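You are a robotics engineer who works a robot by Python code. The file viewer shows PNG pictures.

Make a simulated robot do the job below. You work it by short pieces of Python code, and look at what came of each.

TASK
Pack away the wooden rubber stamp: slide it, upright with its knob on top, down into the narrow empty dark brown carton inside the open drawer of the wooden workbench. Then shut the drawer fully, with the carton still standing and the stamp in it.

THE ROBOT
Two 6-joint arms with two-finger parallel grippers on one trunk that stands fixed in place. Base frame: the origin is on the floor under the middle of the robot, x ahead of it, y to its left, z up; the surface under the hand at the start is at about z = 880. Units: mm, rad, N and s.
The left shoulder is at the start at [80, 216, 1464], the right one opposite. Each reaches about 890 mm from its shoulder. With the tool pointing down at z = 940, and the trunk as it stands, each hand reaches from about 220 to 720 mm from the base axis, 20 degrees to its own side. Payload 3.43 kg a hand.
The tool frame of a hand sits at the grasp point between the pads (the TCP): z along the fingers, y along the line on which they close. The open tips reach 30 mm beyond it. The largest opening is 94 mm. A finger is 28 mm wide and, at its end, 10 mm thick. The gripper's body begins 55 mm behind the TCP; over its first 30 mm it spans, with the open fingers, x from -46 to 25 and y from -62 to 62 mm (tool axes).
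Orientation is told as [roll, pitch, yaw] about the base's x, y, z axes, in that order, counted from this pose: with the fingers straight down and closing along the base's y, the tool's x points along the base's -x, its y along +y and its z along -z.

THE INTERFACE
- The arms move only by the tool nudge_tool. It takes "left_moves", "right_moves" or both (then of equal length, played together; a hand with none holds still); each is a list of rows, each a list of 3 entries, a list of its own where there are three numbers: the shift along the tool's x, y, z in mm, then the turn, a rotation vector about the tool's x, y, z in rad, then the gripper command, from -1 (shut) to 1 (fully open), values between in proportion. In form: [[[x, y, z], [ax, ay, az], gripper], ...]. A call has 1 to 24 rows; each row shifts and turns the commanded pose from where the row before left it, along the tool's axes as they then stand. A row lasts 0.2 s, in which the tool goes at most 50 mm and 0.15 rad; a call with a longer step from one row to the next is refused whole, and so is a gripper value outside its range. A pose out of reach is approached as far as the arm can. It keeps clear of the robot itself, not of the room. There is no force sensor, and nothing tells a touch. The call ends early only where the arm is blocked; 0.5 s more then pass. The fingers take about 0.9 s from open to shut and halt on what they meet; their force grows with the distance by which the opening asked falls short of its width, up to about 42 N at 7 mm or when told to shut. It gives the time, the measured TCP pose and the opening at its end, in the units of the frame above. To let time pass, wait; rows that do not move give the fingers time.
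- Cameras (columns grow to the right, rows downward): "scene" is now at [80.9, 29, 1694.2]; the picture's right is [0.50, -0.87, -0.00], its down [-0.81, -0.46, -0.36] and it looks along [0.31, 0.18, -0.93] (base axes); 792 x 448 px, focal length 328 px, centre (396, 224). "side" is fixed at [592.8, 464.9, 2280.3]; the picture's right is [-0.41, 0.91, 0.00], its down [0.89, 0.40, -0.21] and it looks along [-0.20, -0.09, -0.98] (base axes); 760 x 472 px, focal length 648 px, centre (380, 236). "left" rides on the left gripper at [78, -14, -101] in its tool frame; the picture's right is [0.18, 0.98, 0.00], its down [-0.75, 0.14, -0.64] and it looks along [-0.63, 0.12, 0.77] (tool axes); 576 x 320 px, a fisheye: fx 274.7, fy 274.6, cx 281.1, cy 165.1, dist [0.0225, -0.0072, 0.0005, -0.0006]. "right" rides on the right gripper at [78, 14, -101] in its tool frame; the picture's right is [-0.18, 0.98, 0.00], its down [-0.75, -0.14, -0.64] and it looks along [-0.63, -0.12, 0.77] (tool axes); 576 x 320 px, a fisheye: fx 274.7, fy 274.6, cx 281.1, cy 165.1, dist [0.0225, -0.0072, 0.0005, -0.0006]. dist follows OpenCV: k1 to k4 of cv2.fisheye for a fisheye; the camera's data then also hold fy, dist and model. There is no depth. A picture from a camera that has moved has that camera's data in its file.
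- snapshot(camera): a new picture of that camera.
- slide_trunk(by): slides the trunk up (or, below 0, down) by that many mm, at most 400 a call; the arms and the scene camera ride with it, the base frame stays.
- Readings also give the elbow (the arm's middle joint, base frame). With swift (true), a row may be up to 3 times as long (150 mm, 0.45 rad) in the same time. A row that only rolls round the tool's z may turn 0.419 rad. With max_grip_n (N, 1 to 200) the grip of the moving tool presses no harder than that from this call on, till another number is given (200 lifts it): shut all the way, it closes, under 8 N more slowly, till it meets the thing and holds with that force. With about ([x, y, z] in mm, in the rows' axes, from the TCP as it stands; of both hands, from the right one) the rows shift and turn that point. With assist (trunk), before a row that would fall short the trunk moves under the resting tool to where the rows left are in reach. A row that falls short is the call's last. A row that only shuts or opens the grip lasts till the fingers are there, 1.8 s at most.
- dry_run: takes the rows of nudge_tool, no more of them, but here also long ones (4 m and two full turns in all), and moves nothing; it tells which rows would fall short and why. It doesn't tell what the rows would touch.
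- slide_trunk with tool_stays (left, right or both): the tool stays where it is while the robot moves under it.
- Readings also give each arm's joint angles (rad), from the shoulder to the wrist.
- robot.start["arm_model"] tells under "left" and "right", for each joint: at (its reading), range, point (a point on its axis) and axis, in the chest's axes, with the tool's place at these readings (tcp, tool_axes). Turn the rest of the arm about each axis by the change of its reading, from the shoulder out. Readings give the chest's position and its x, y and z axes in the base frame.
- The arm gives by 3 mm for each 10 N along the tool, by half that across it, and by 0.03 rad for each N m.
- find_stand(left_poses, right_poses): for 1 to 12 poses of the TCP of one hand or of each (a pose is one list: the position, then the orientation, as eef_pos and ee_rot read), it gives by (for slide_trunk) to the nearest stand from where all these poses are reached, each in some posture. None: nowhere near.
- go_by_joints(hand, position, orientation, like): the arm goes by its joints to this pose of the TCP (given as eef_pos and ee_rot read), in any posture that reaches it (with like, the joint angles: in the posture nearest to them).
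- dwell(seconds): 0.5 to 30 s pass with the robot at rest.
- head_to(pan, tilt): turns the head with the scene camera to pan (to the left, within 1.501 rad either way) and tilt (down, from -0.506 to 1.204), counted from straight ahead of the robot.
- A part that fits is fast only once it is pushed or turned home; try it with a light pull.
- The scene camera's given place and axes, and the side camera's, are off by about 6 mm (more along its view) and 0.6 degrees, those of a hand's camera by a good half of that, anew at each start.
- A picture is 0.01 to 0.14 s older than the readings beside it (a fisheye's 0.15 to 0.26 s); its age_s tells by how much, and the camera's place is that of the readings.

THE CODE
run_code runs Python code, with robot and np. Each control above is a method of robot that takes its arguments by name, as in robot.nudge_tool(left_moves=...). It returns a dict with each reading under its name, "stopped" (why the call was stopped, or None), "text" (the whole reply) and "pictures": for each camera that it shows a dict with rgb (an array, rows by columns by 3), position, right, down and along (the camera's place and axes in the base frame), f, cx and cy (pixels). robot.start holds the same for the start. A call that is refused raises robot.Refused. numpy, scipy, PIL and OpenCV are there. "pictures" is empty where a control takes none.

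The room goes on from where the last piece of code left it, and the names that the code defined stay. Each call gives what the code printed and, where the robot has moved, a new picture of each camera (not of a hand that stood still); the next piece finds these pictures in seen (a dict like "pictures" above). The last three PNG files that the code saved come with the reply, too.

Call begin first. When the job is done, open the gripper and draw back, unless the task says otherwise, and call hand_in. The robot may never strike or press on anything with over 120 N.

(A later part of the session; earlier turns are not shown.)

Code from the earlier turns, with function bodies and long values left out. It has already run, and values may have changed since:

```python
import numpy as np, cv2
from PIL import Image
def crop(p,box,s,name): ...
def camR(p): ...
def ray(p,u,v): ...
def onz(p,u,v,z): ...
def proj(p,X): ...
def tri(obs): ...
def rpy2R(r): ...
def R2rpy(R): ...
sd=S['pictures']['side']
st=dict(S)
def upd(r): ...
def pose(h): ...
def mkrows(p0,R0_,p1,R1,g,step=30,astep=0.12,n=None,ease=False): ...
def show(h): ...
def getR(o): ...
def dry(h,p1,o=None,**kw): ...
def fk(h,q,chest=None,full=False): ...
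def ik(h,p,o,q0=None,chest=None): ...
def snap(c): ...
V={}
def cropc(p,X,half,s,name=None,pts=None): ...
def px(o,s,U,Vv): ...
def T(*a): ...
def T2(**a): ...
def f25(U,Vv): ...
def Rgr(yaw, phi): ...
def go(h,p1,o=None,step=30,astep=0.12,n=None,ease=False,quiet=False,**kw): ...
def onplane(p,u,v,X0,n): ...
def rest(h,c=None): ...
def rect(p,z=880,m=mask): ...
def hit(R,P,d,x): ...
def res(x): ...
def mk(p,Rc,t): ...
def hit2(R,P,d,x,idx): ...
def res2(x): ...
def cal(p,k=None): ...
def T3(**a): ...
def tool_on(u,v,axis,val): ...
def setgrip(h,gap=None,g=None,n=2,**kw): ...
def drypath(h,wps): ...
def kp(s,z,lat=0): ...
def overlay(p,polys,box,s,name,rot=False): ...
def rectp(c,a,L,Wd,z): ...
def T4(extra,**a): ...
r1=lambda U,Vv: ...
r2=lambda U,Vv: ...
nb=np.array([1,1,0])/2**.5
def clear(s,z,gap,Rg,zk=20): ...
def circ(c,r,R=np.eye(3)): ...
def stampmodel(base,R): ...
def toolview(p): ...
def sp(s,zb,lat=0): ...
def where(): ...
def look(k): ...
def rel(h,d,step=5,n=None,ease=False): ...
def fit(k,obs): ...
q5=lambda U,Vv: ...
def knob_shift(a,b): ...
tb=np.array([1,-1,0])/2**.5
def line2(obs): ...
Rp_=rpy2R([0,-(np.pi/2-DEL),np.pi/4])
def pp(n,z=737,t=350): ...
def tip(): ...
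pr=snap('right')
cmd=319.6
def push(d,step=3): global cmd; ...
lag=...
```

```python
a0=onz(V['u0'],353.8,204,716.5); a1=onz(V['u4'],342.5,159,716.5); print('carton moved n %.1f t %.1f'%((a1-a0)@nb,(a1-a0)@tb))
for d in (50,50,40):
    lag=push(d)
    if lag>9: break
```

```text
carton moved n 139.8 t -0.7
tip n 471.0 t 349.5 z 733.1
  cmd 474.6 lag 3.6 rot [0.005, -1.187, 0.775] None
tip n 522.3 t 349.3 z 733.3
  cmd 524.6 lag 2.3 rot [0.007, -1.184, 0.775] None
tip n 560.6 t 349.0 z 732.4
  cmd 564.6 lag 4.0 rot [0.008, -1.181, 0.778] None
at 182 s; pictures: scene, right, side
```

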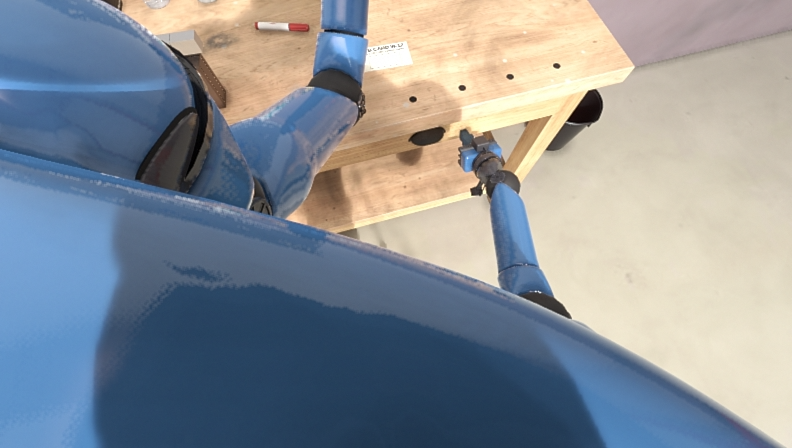

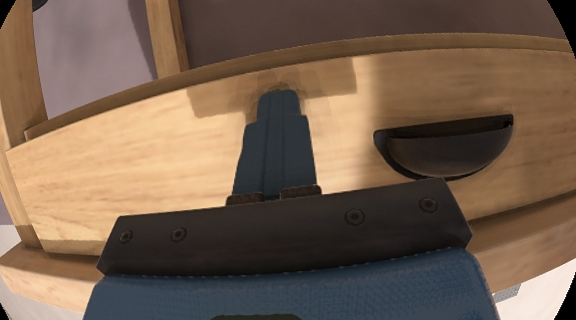

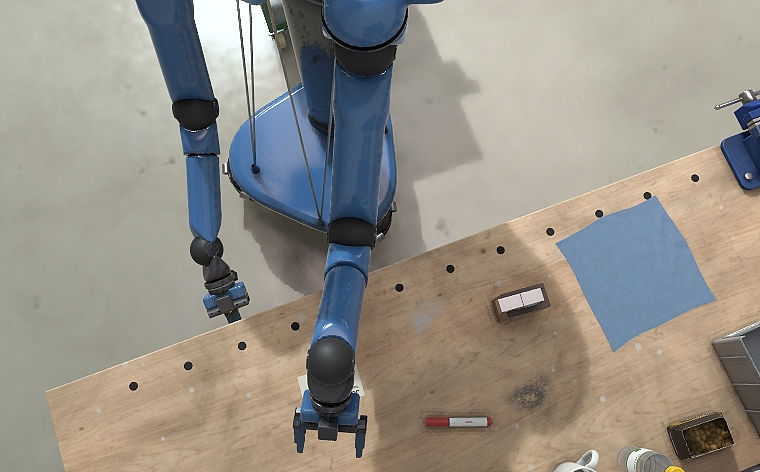

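```python
W_=[]
for d in (10,6,4,4,3,3,3,3,3):
    lag=push(d,step=1.5); upd(robot.dwell(seconds=.5)); W_.append((cmd,snap('right')))
    if lag>9: break
def sh(a,b,box):
    x0,y0,x1,y1=box; f=lambda p: cv2.cvtColor(p['rgb'],cv2.COLOR_RGB2GRAY)[y0:y1,x0:x1].astype(np.float32)
    return float(np.abs(f(a)/f(a).mean()-f(b)/f(b).mean()).mean())
for (c0,a),(c1,b) in zip(W_,W_[1:]): print(c1,'frame change',round(sh(a,b,(20,20,200,110)),4),'cam n',round(b['position']@nb,1))
Image.fromarray(W_[-1][1]['rgb']).rotate(180).resize((1440,800),Image.BICUBIC).save('a.png')
```

```text
tip n 573.3 t 349.4 z 733.8
  cmd 574.6 lag 1.3 rot [0.008, -1.186, 0.773] None
tip n 577.9 t 348.8 z 732.7
  cmd 580.6 lag 2.7 rot [0.008, -1.186, 0.773] None
tip n 582.7 t 350.2 z 732.5
  cmd 584.6 lag 1.9 rot [0.008, -1.186, 0.773] None
tip n 582.7 t 350.0 z 732.1
  cmd 588.6 lag 5.9 rot [0.009, -1.186, 0.773] None
tip n 582.7 t 350.0 z 732.0
  cmd 591.6 lag 8.9 rot [0.011, -1.185, 0.772] None
tip n 582.1 t 349.4 z 732.4
  cmd 594.6 lag 12.5 rot [0.011, -1.187, 0.773] None
580.6 frame change 0.0465 cam n 427.9
584.6 frame change 0.0271 cam n 432.3
588.6 frame change 0.0169 cam n 432.4
591.6 frame change 0.0093 cam n 432.7
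594.6 frame change 0.0131 cam n 433.5
at 191 s; pictures: scene, right, side, a.png
```

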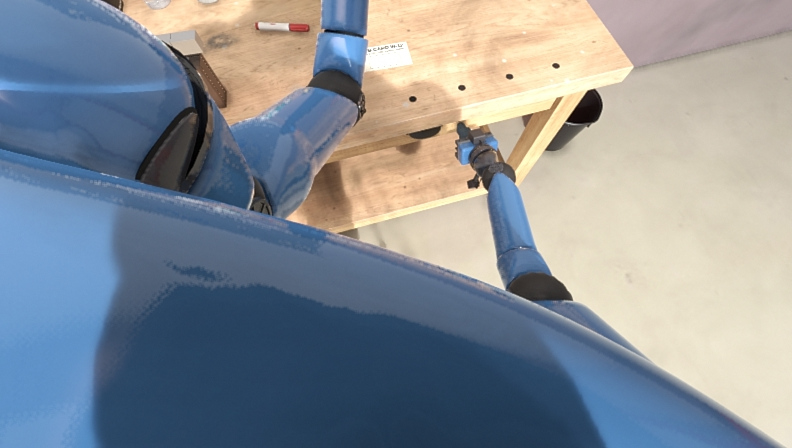

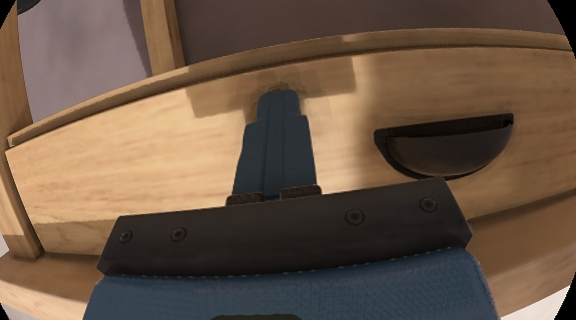

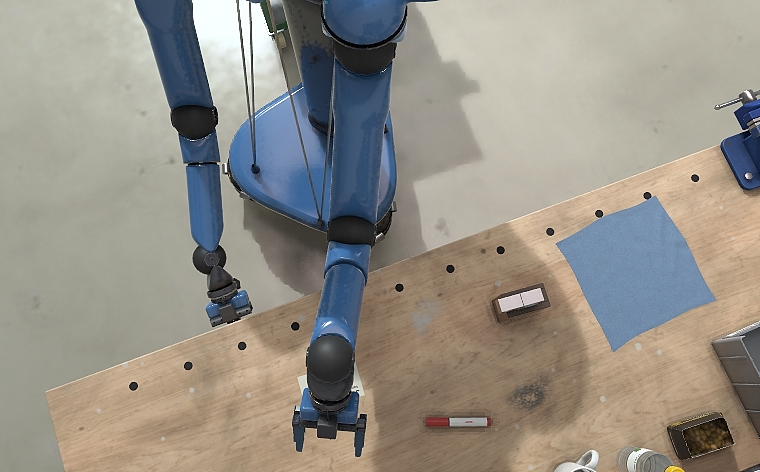

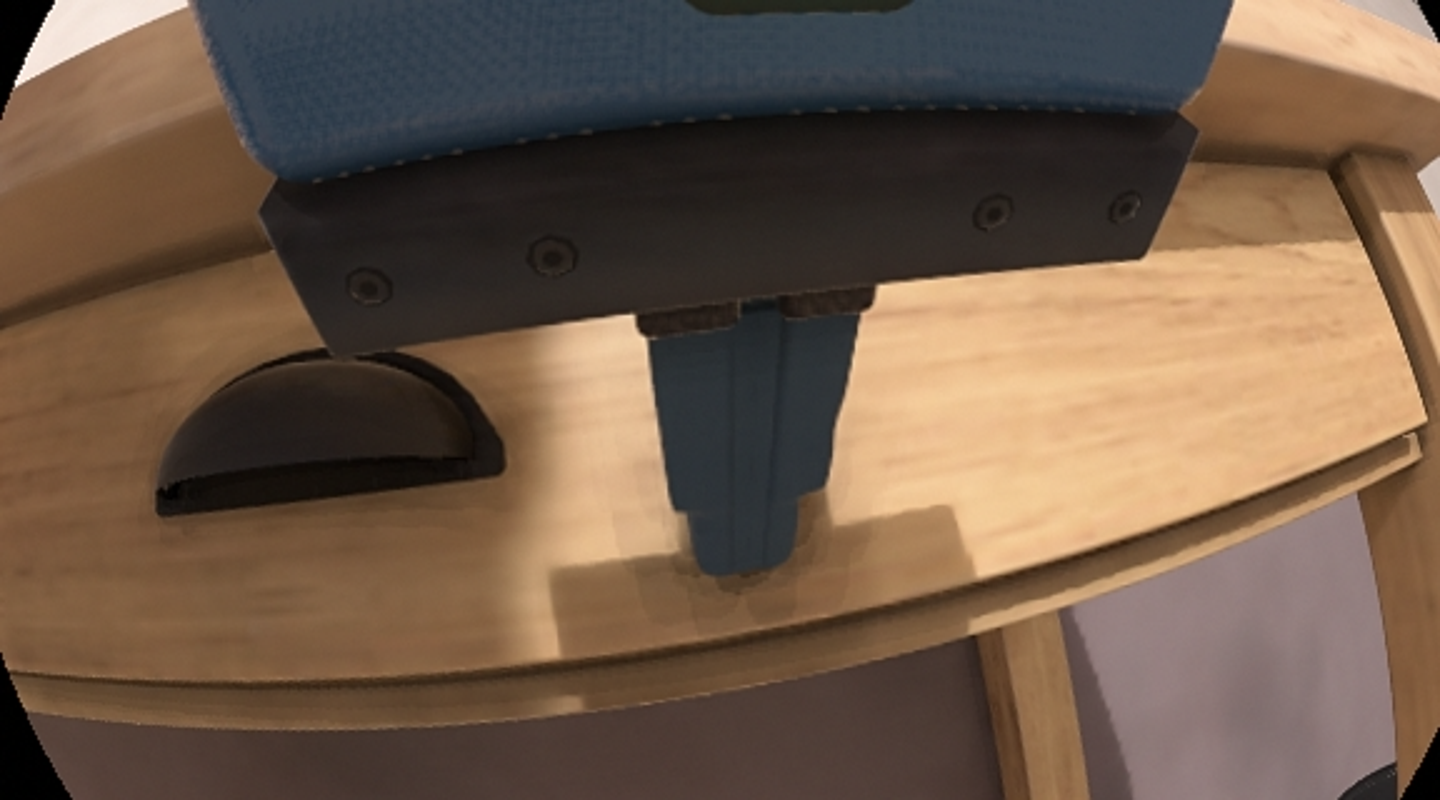

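```python
push(-20,step=3); push(-120,step=15)
V['f1']=rest('right')
setgrip('right',g=1,max_grip_n=200)
Rv=rpy2R([0,-1.15,1.25])
go('right',400*nb+130*tb+[0,0,720],Rv,step=25); V['f2']=rest('right')
for k in('f1','f2'): Image.fromarray(V[k]['rgb']).rotate(180).resize((1440,800),Image.BICUBIC).save(k+'.png')
```

```text
tip n 572.4 t 349.4 z 732.8
  cmd 574.6 lag 2.2 rot [0.007, -1.186, 0.775] None
tip n 453.3 t 350.4 z 733.8
  cmd 454.6 lag 1.3 rot [0.004, -1.187, 0.776] None
right t 196.5 pos [548.3, 53.0, 744.8] rot [0.008, -1.185, 0.774] gap 93.5 q [-0.386, 0.031, 0.0, 1.426, 0.911, -0.469, -1.007] elbow [126.9, -196.6, 895.2] chest z 1256.3 stopped None
right t 198.8 pos [373.2, 190.7, 719.8] rot [-0.009, -1.147, 1.262] gap 93.5 q [-0.773, -0.044, 0.0, 1.45, 0.993, -0.524, -1.14] elbow [95.5, -201.2, 892.3] chest z 1256.3 stopped None
   err 1.6 0.006
at 199 s; pictures: scene, right, side, f1.png, f2.png
```

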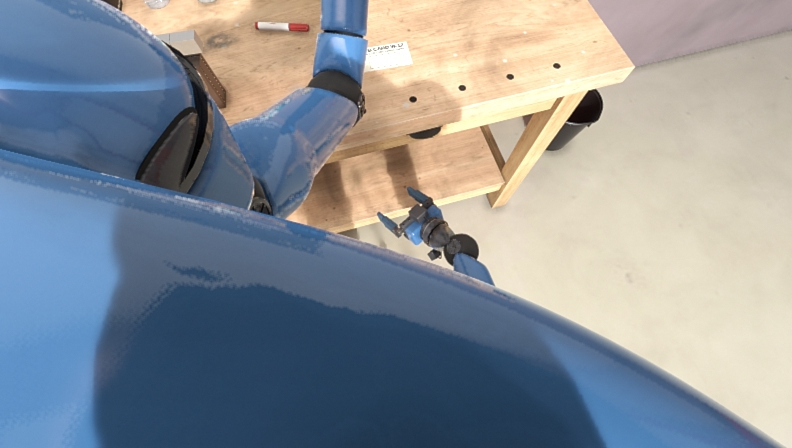

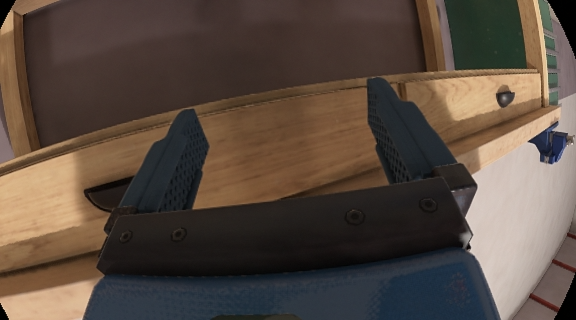

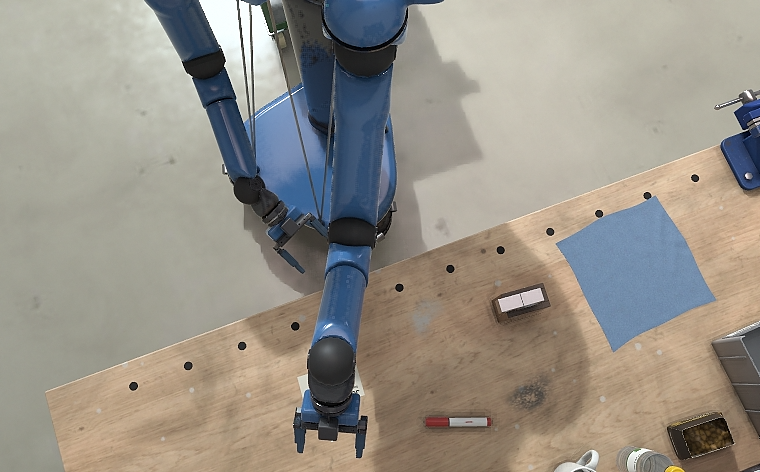

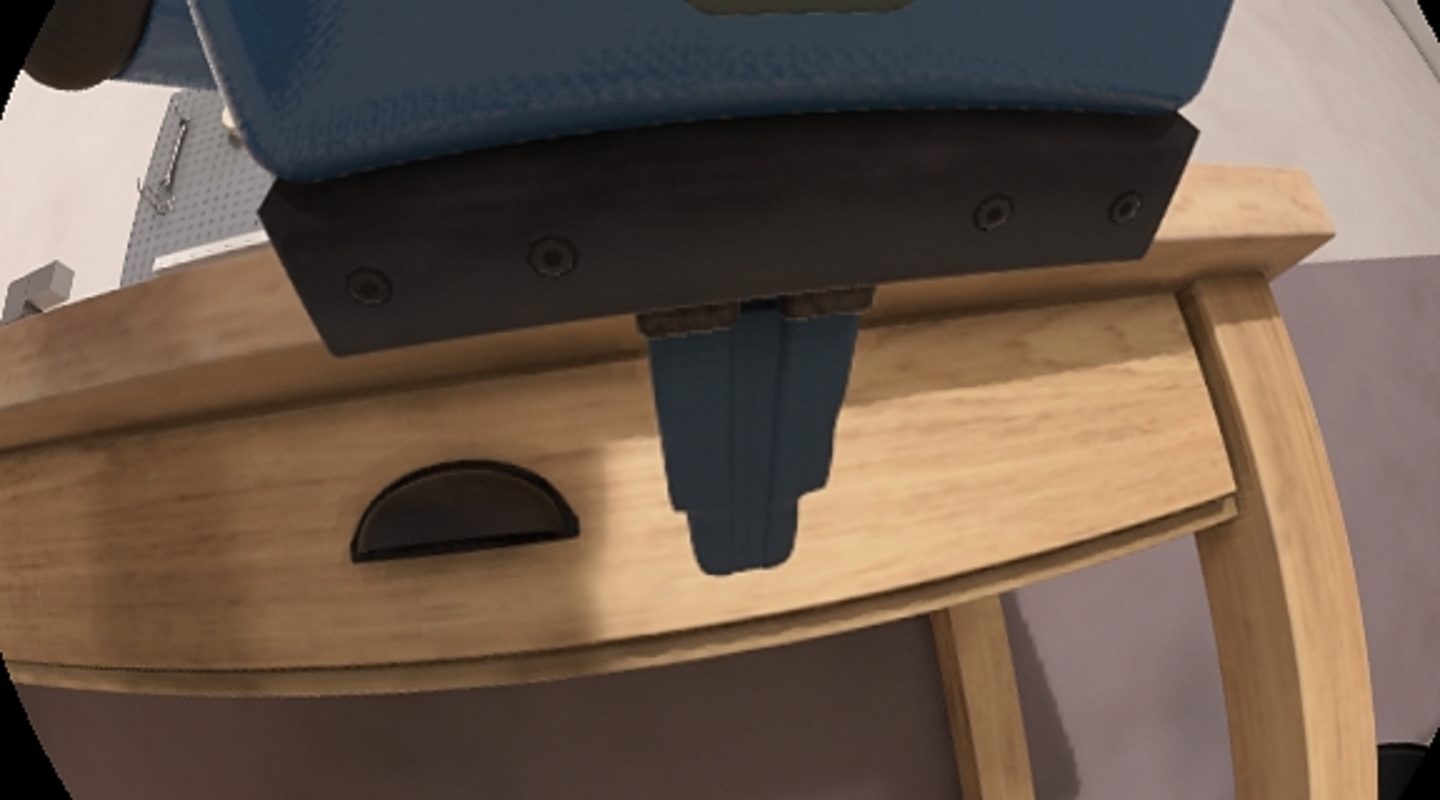

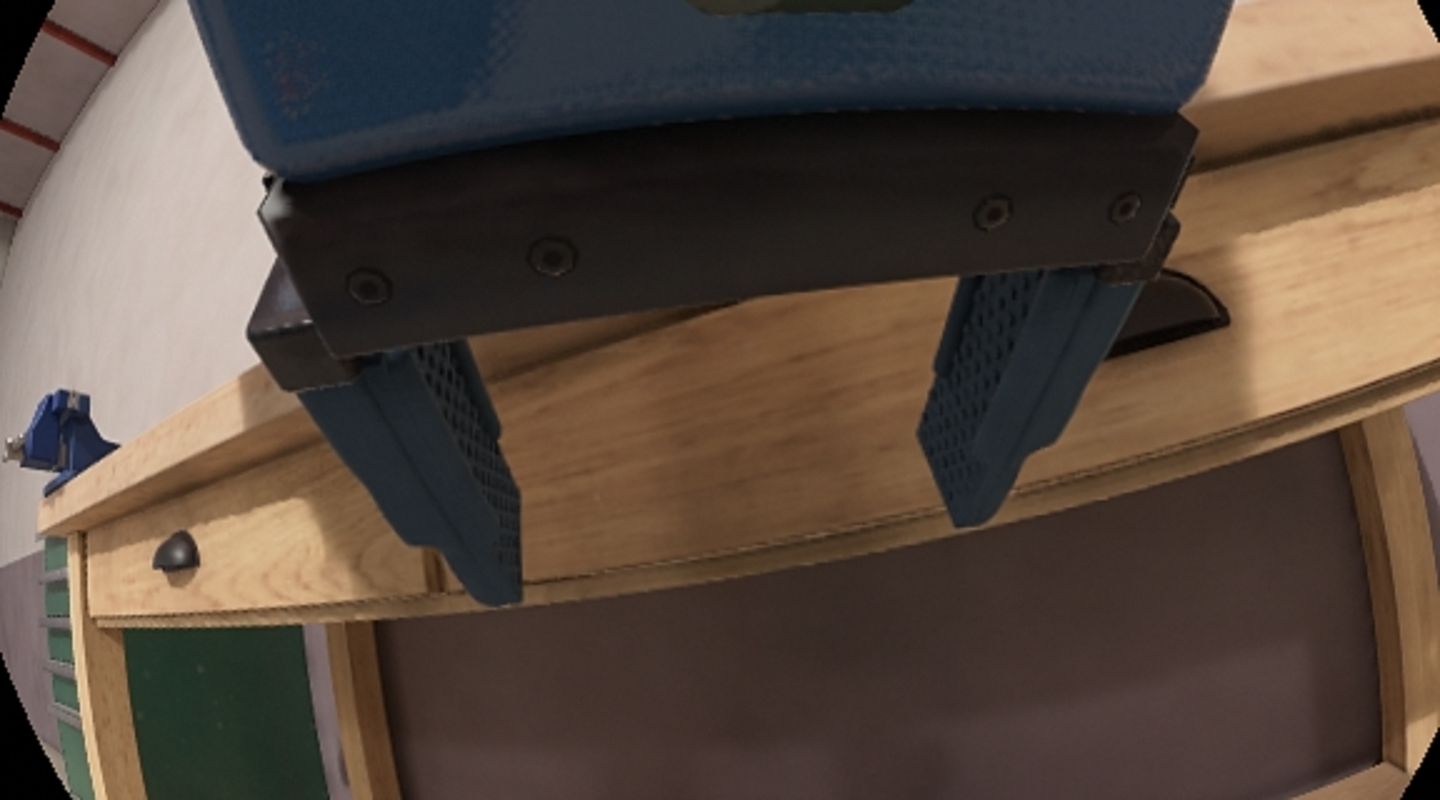

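```python
go('right',410*nb+110*tb+[0,0,735],rpy2R([0,-1.15,1.6]),step=25); V['f3']=rest('right')
Image.fromarray(V['f3']['rgb']).crop((170,30,400,200)).rotate(180).resize((1150,850),Image.BICUBIC).save('a.png')
go('right',320*nb+330*tb+[0,0,800],Rp_,step=30)
upd(robot.slide_trunk(by=200)); show('right'); show('left')
upd(robot.dwell(seconds=1))
e=snap('side')
Image.fromarray(np.vstack([sd['rgb'][180:],e['rgb'][180:]])).resize((1330,1022),Image.BICUBIC).save('b.png')
```

```text
right t 200.5 pos [368.7, 213.4, 735.0] rot [-0.002, -1.153, 1.599] gap 93.5 q [-0.688, 0.094, 0.0, 1.337, 1.15, -0.911, -1.421] elbow [134.4, -171.2, 899.0] chest z 1256.3 stopped None
   err 1.6 0.004
right t 203.3 pos [460.2, -7.2, 798.3] rot [0.01, -1.183, 0.778] gap 93.5 q [-0.29, -0.272, 0.0, 1.899, 0.812, -0.658, -0.894] elbow [23.4, -234.5, 897.4] chest z 1256.3 stopped None
   err 1.8 0.006
right t 206.3 pos [461.0, -7.2, 1000.0] rot [0.01, -1.183, 0.778] gap 93.5 q [-0.291, -0.274, 0.0, 1.911, 0.798, -0.665, -0.876] elbow [18.7, -232.1, 1093.0] chest z 1451.6 stopped None
left t 206.3 pos [721.5, 441.0, 1288.9] rot [0.006, -0.698, 0.342] gap 93.5 q [0.335, 0.862, 0.0, 1.51, -0.009, -1.676, 0.005] elbow [363.4, 314.4, 1242.9] chest z 1451.6 stopped None
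at 207 s; pictures: scene, right, left, side, a.png, b.png
```

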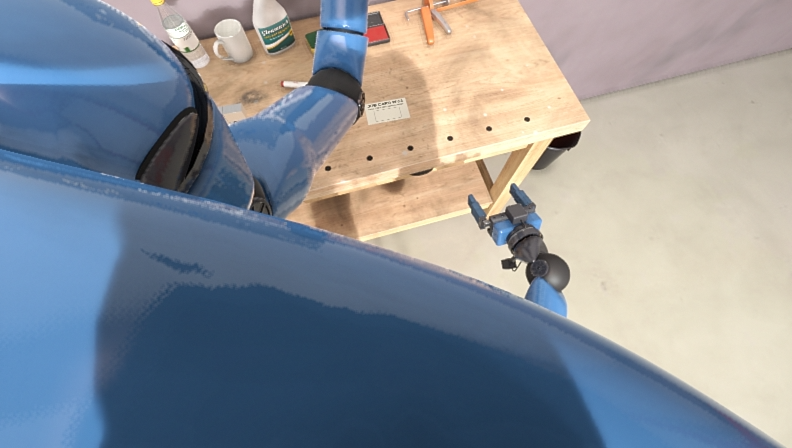

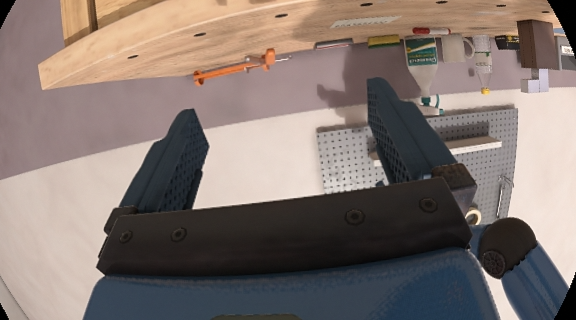

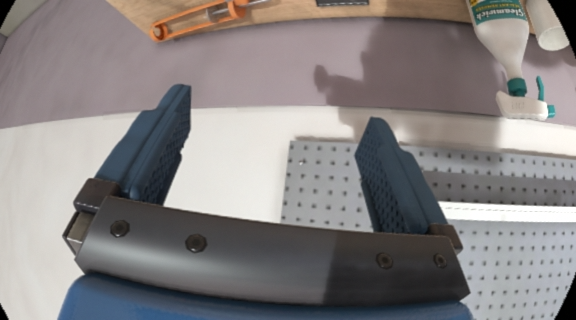

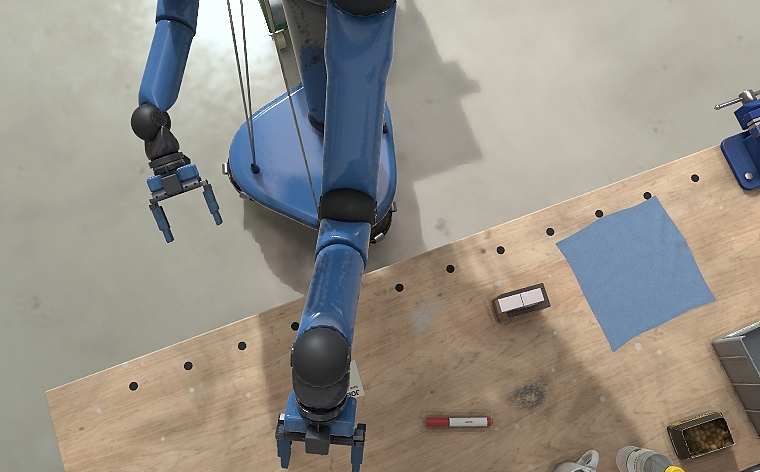

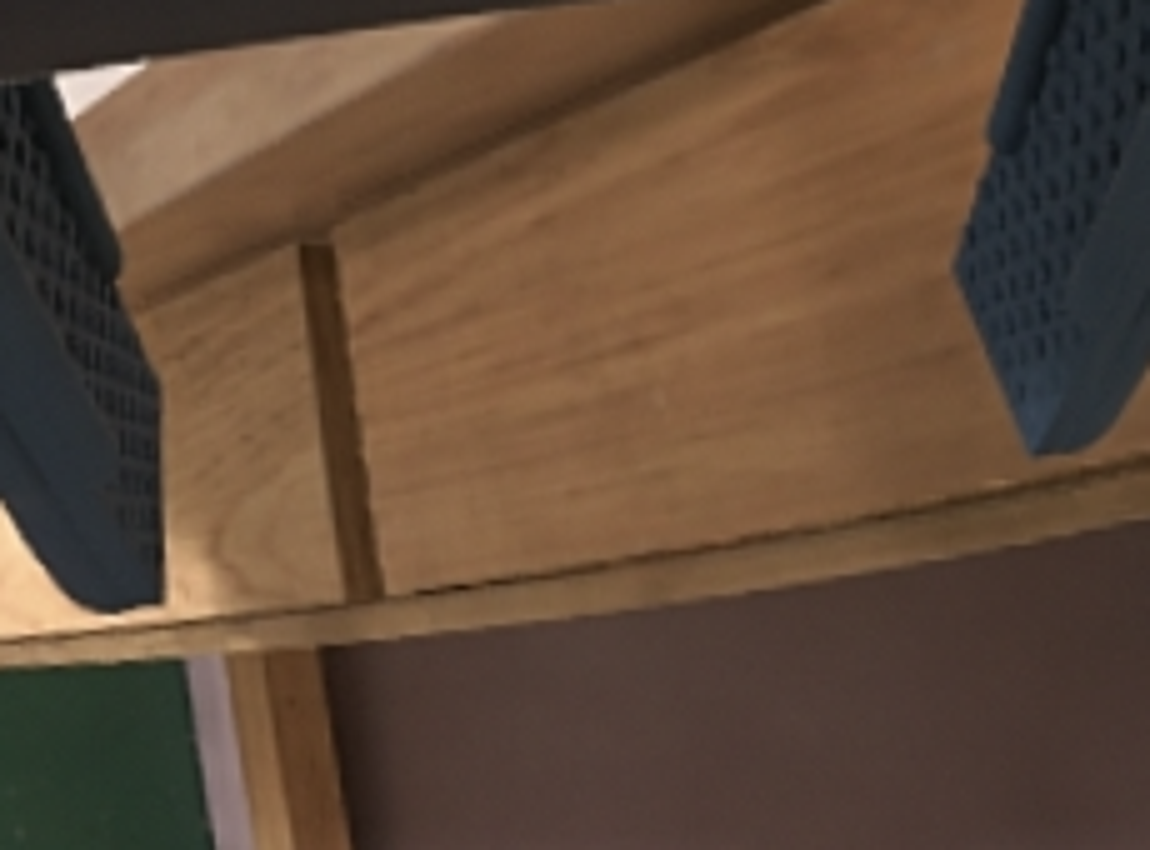

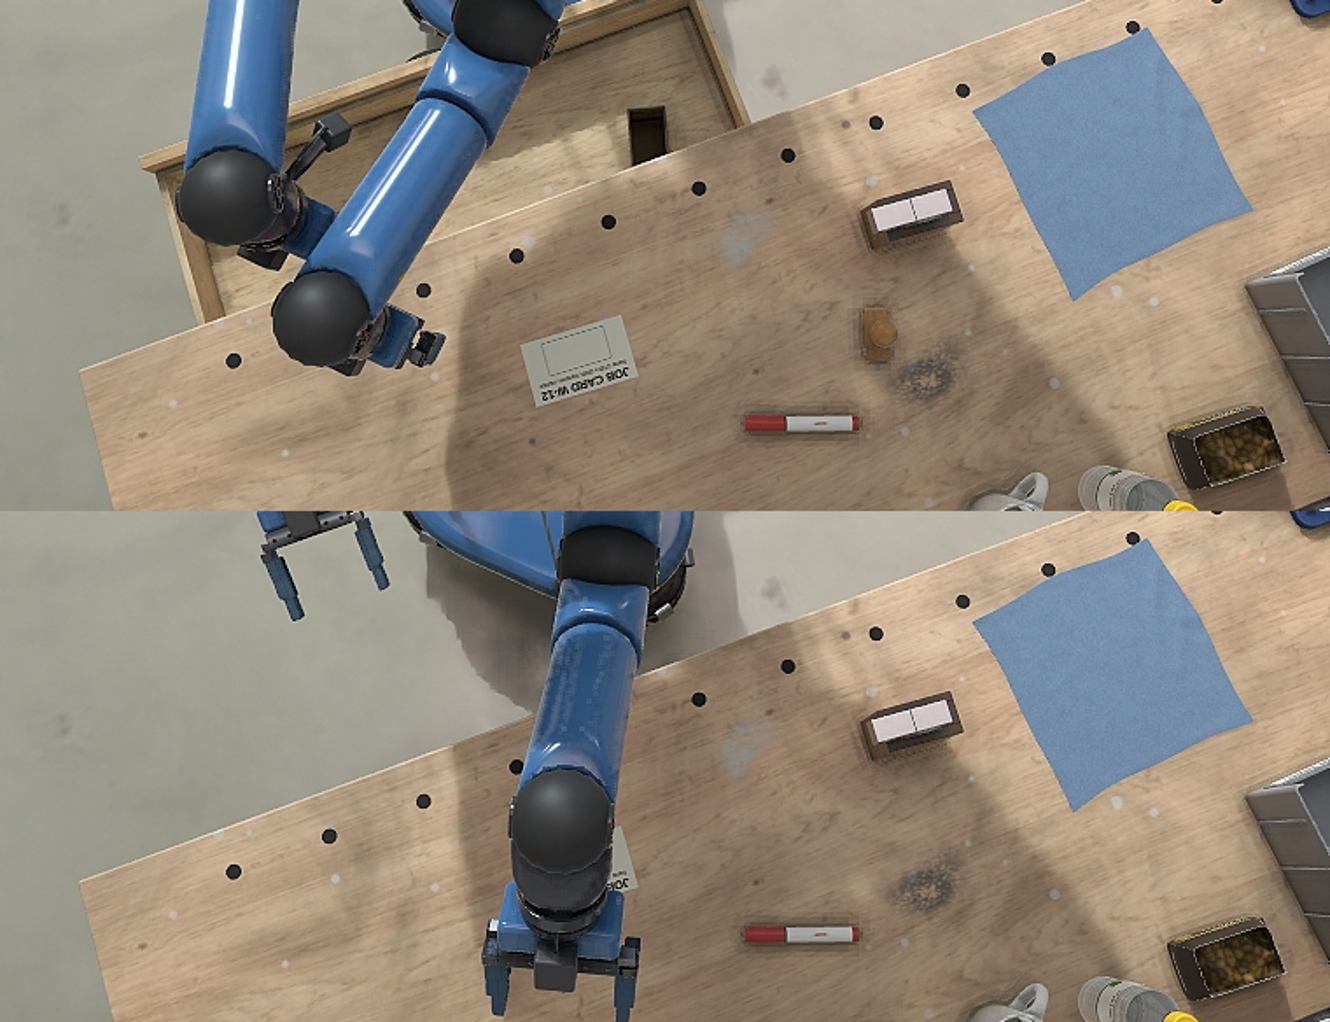

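Request:
hand_in()

```text
Handed in.
```

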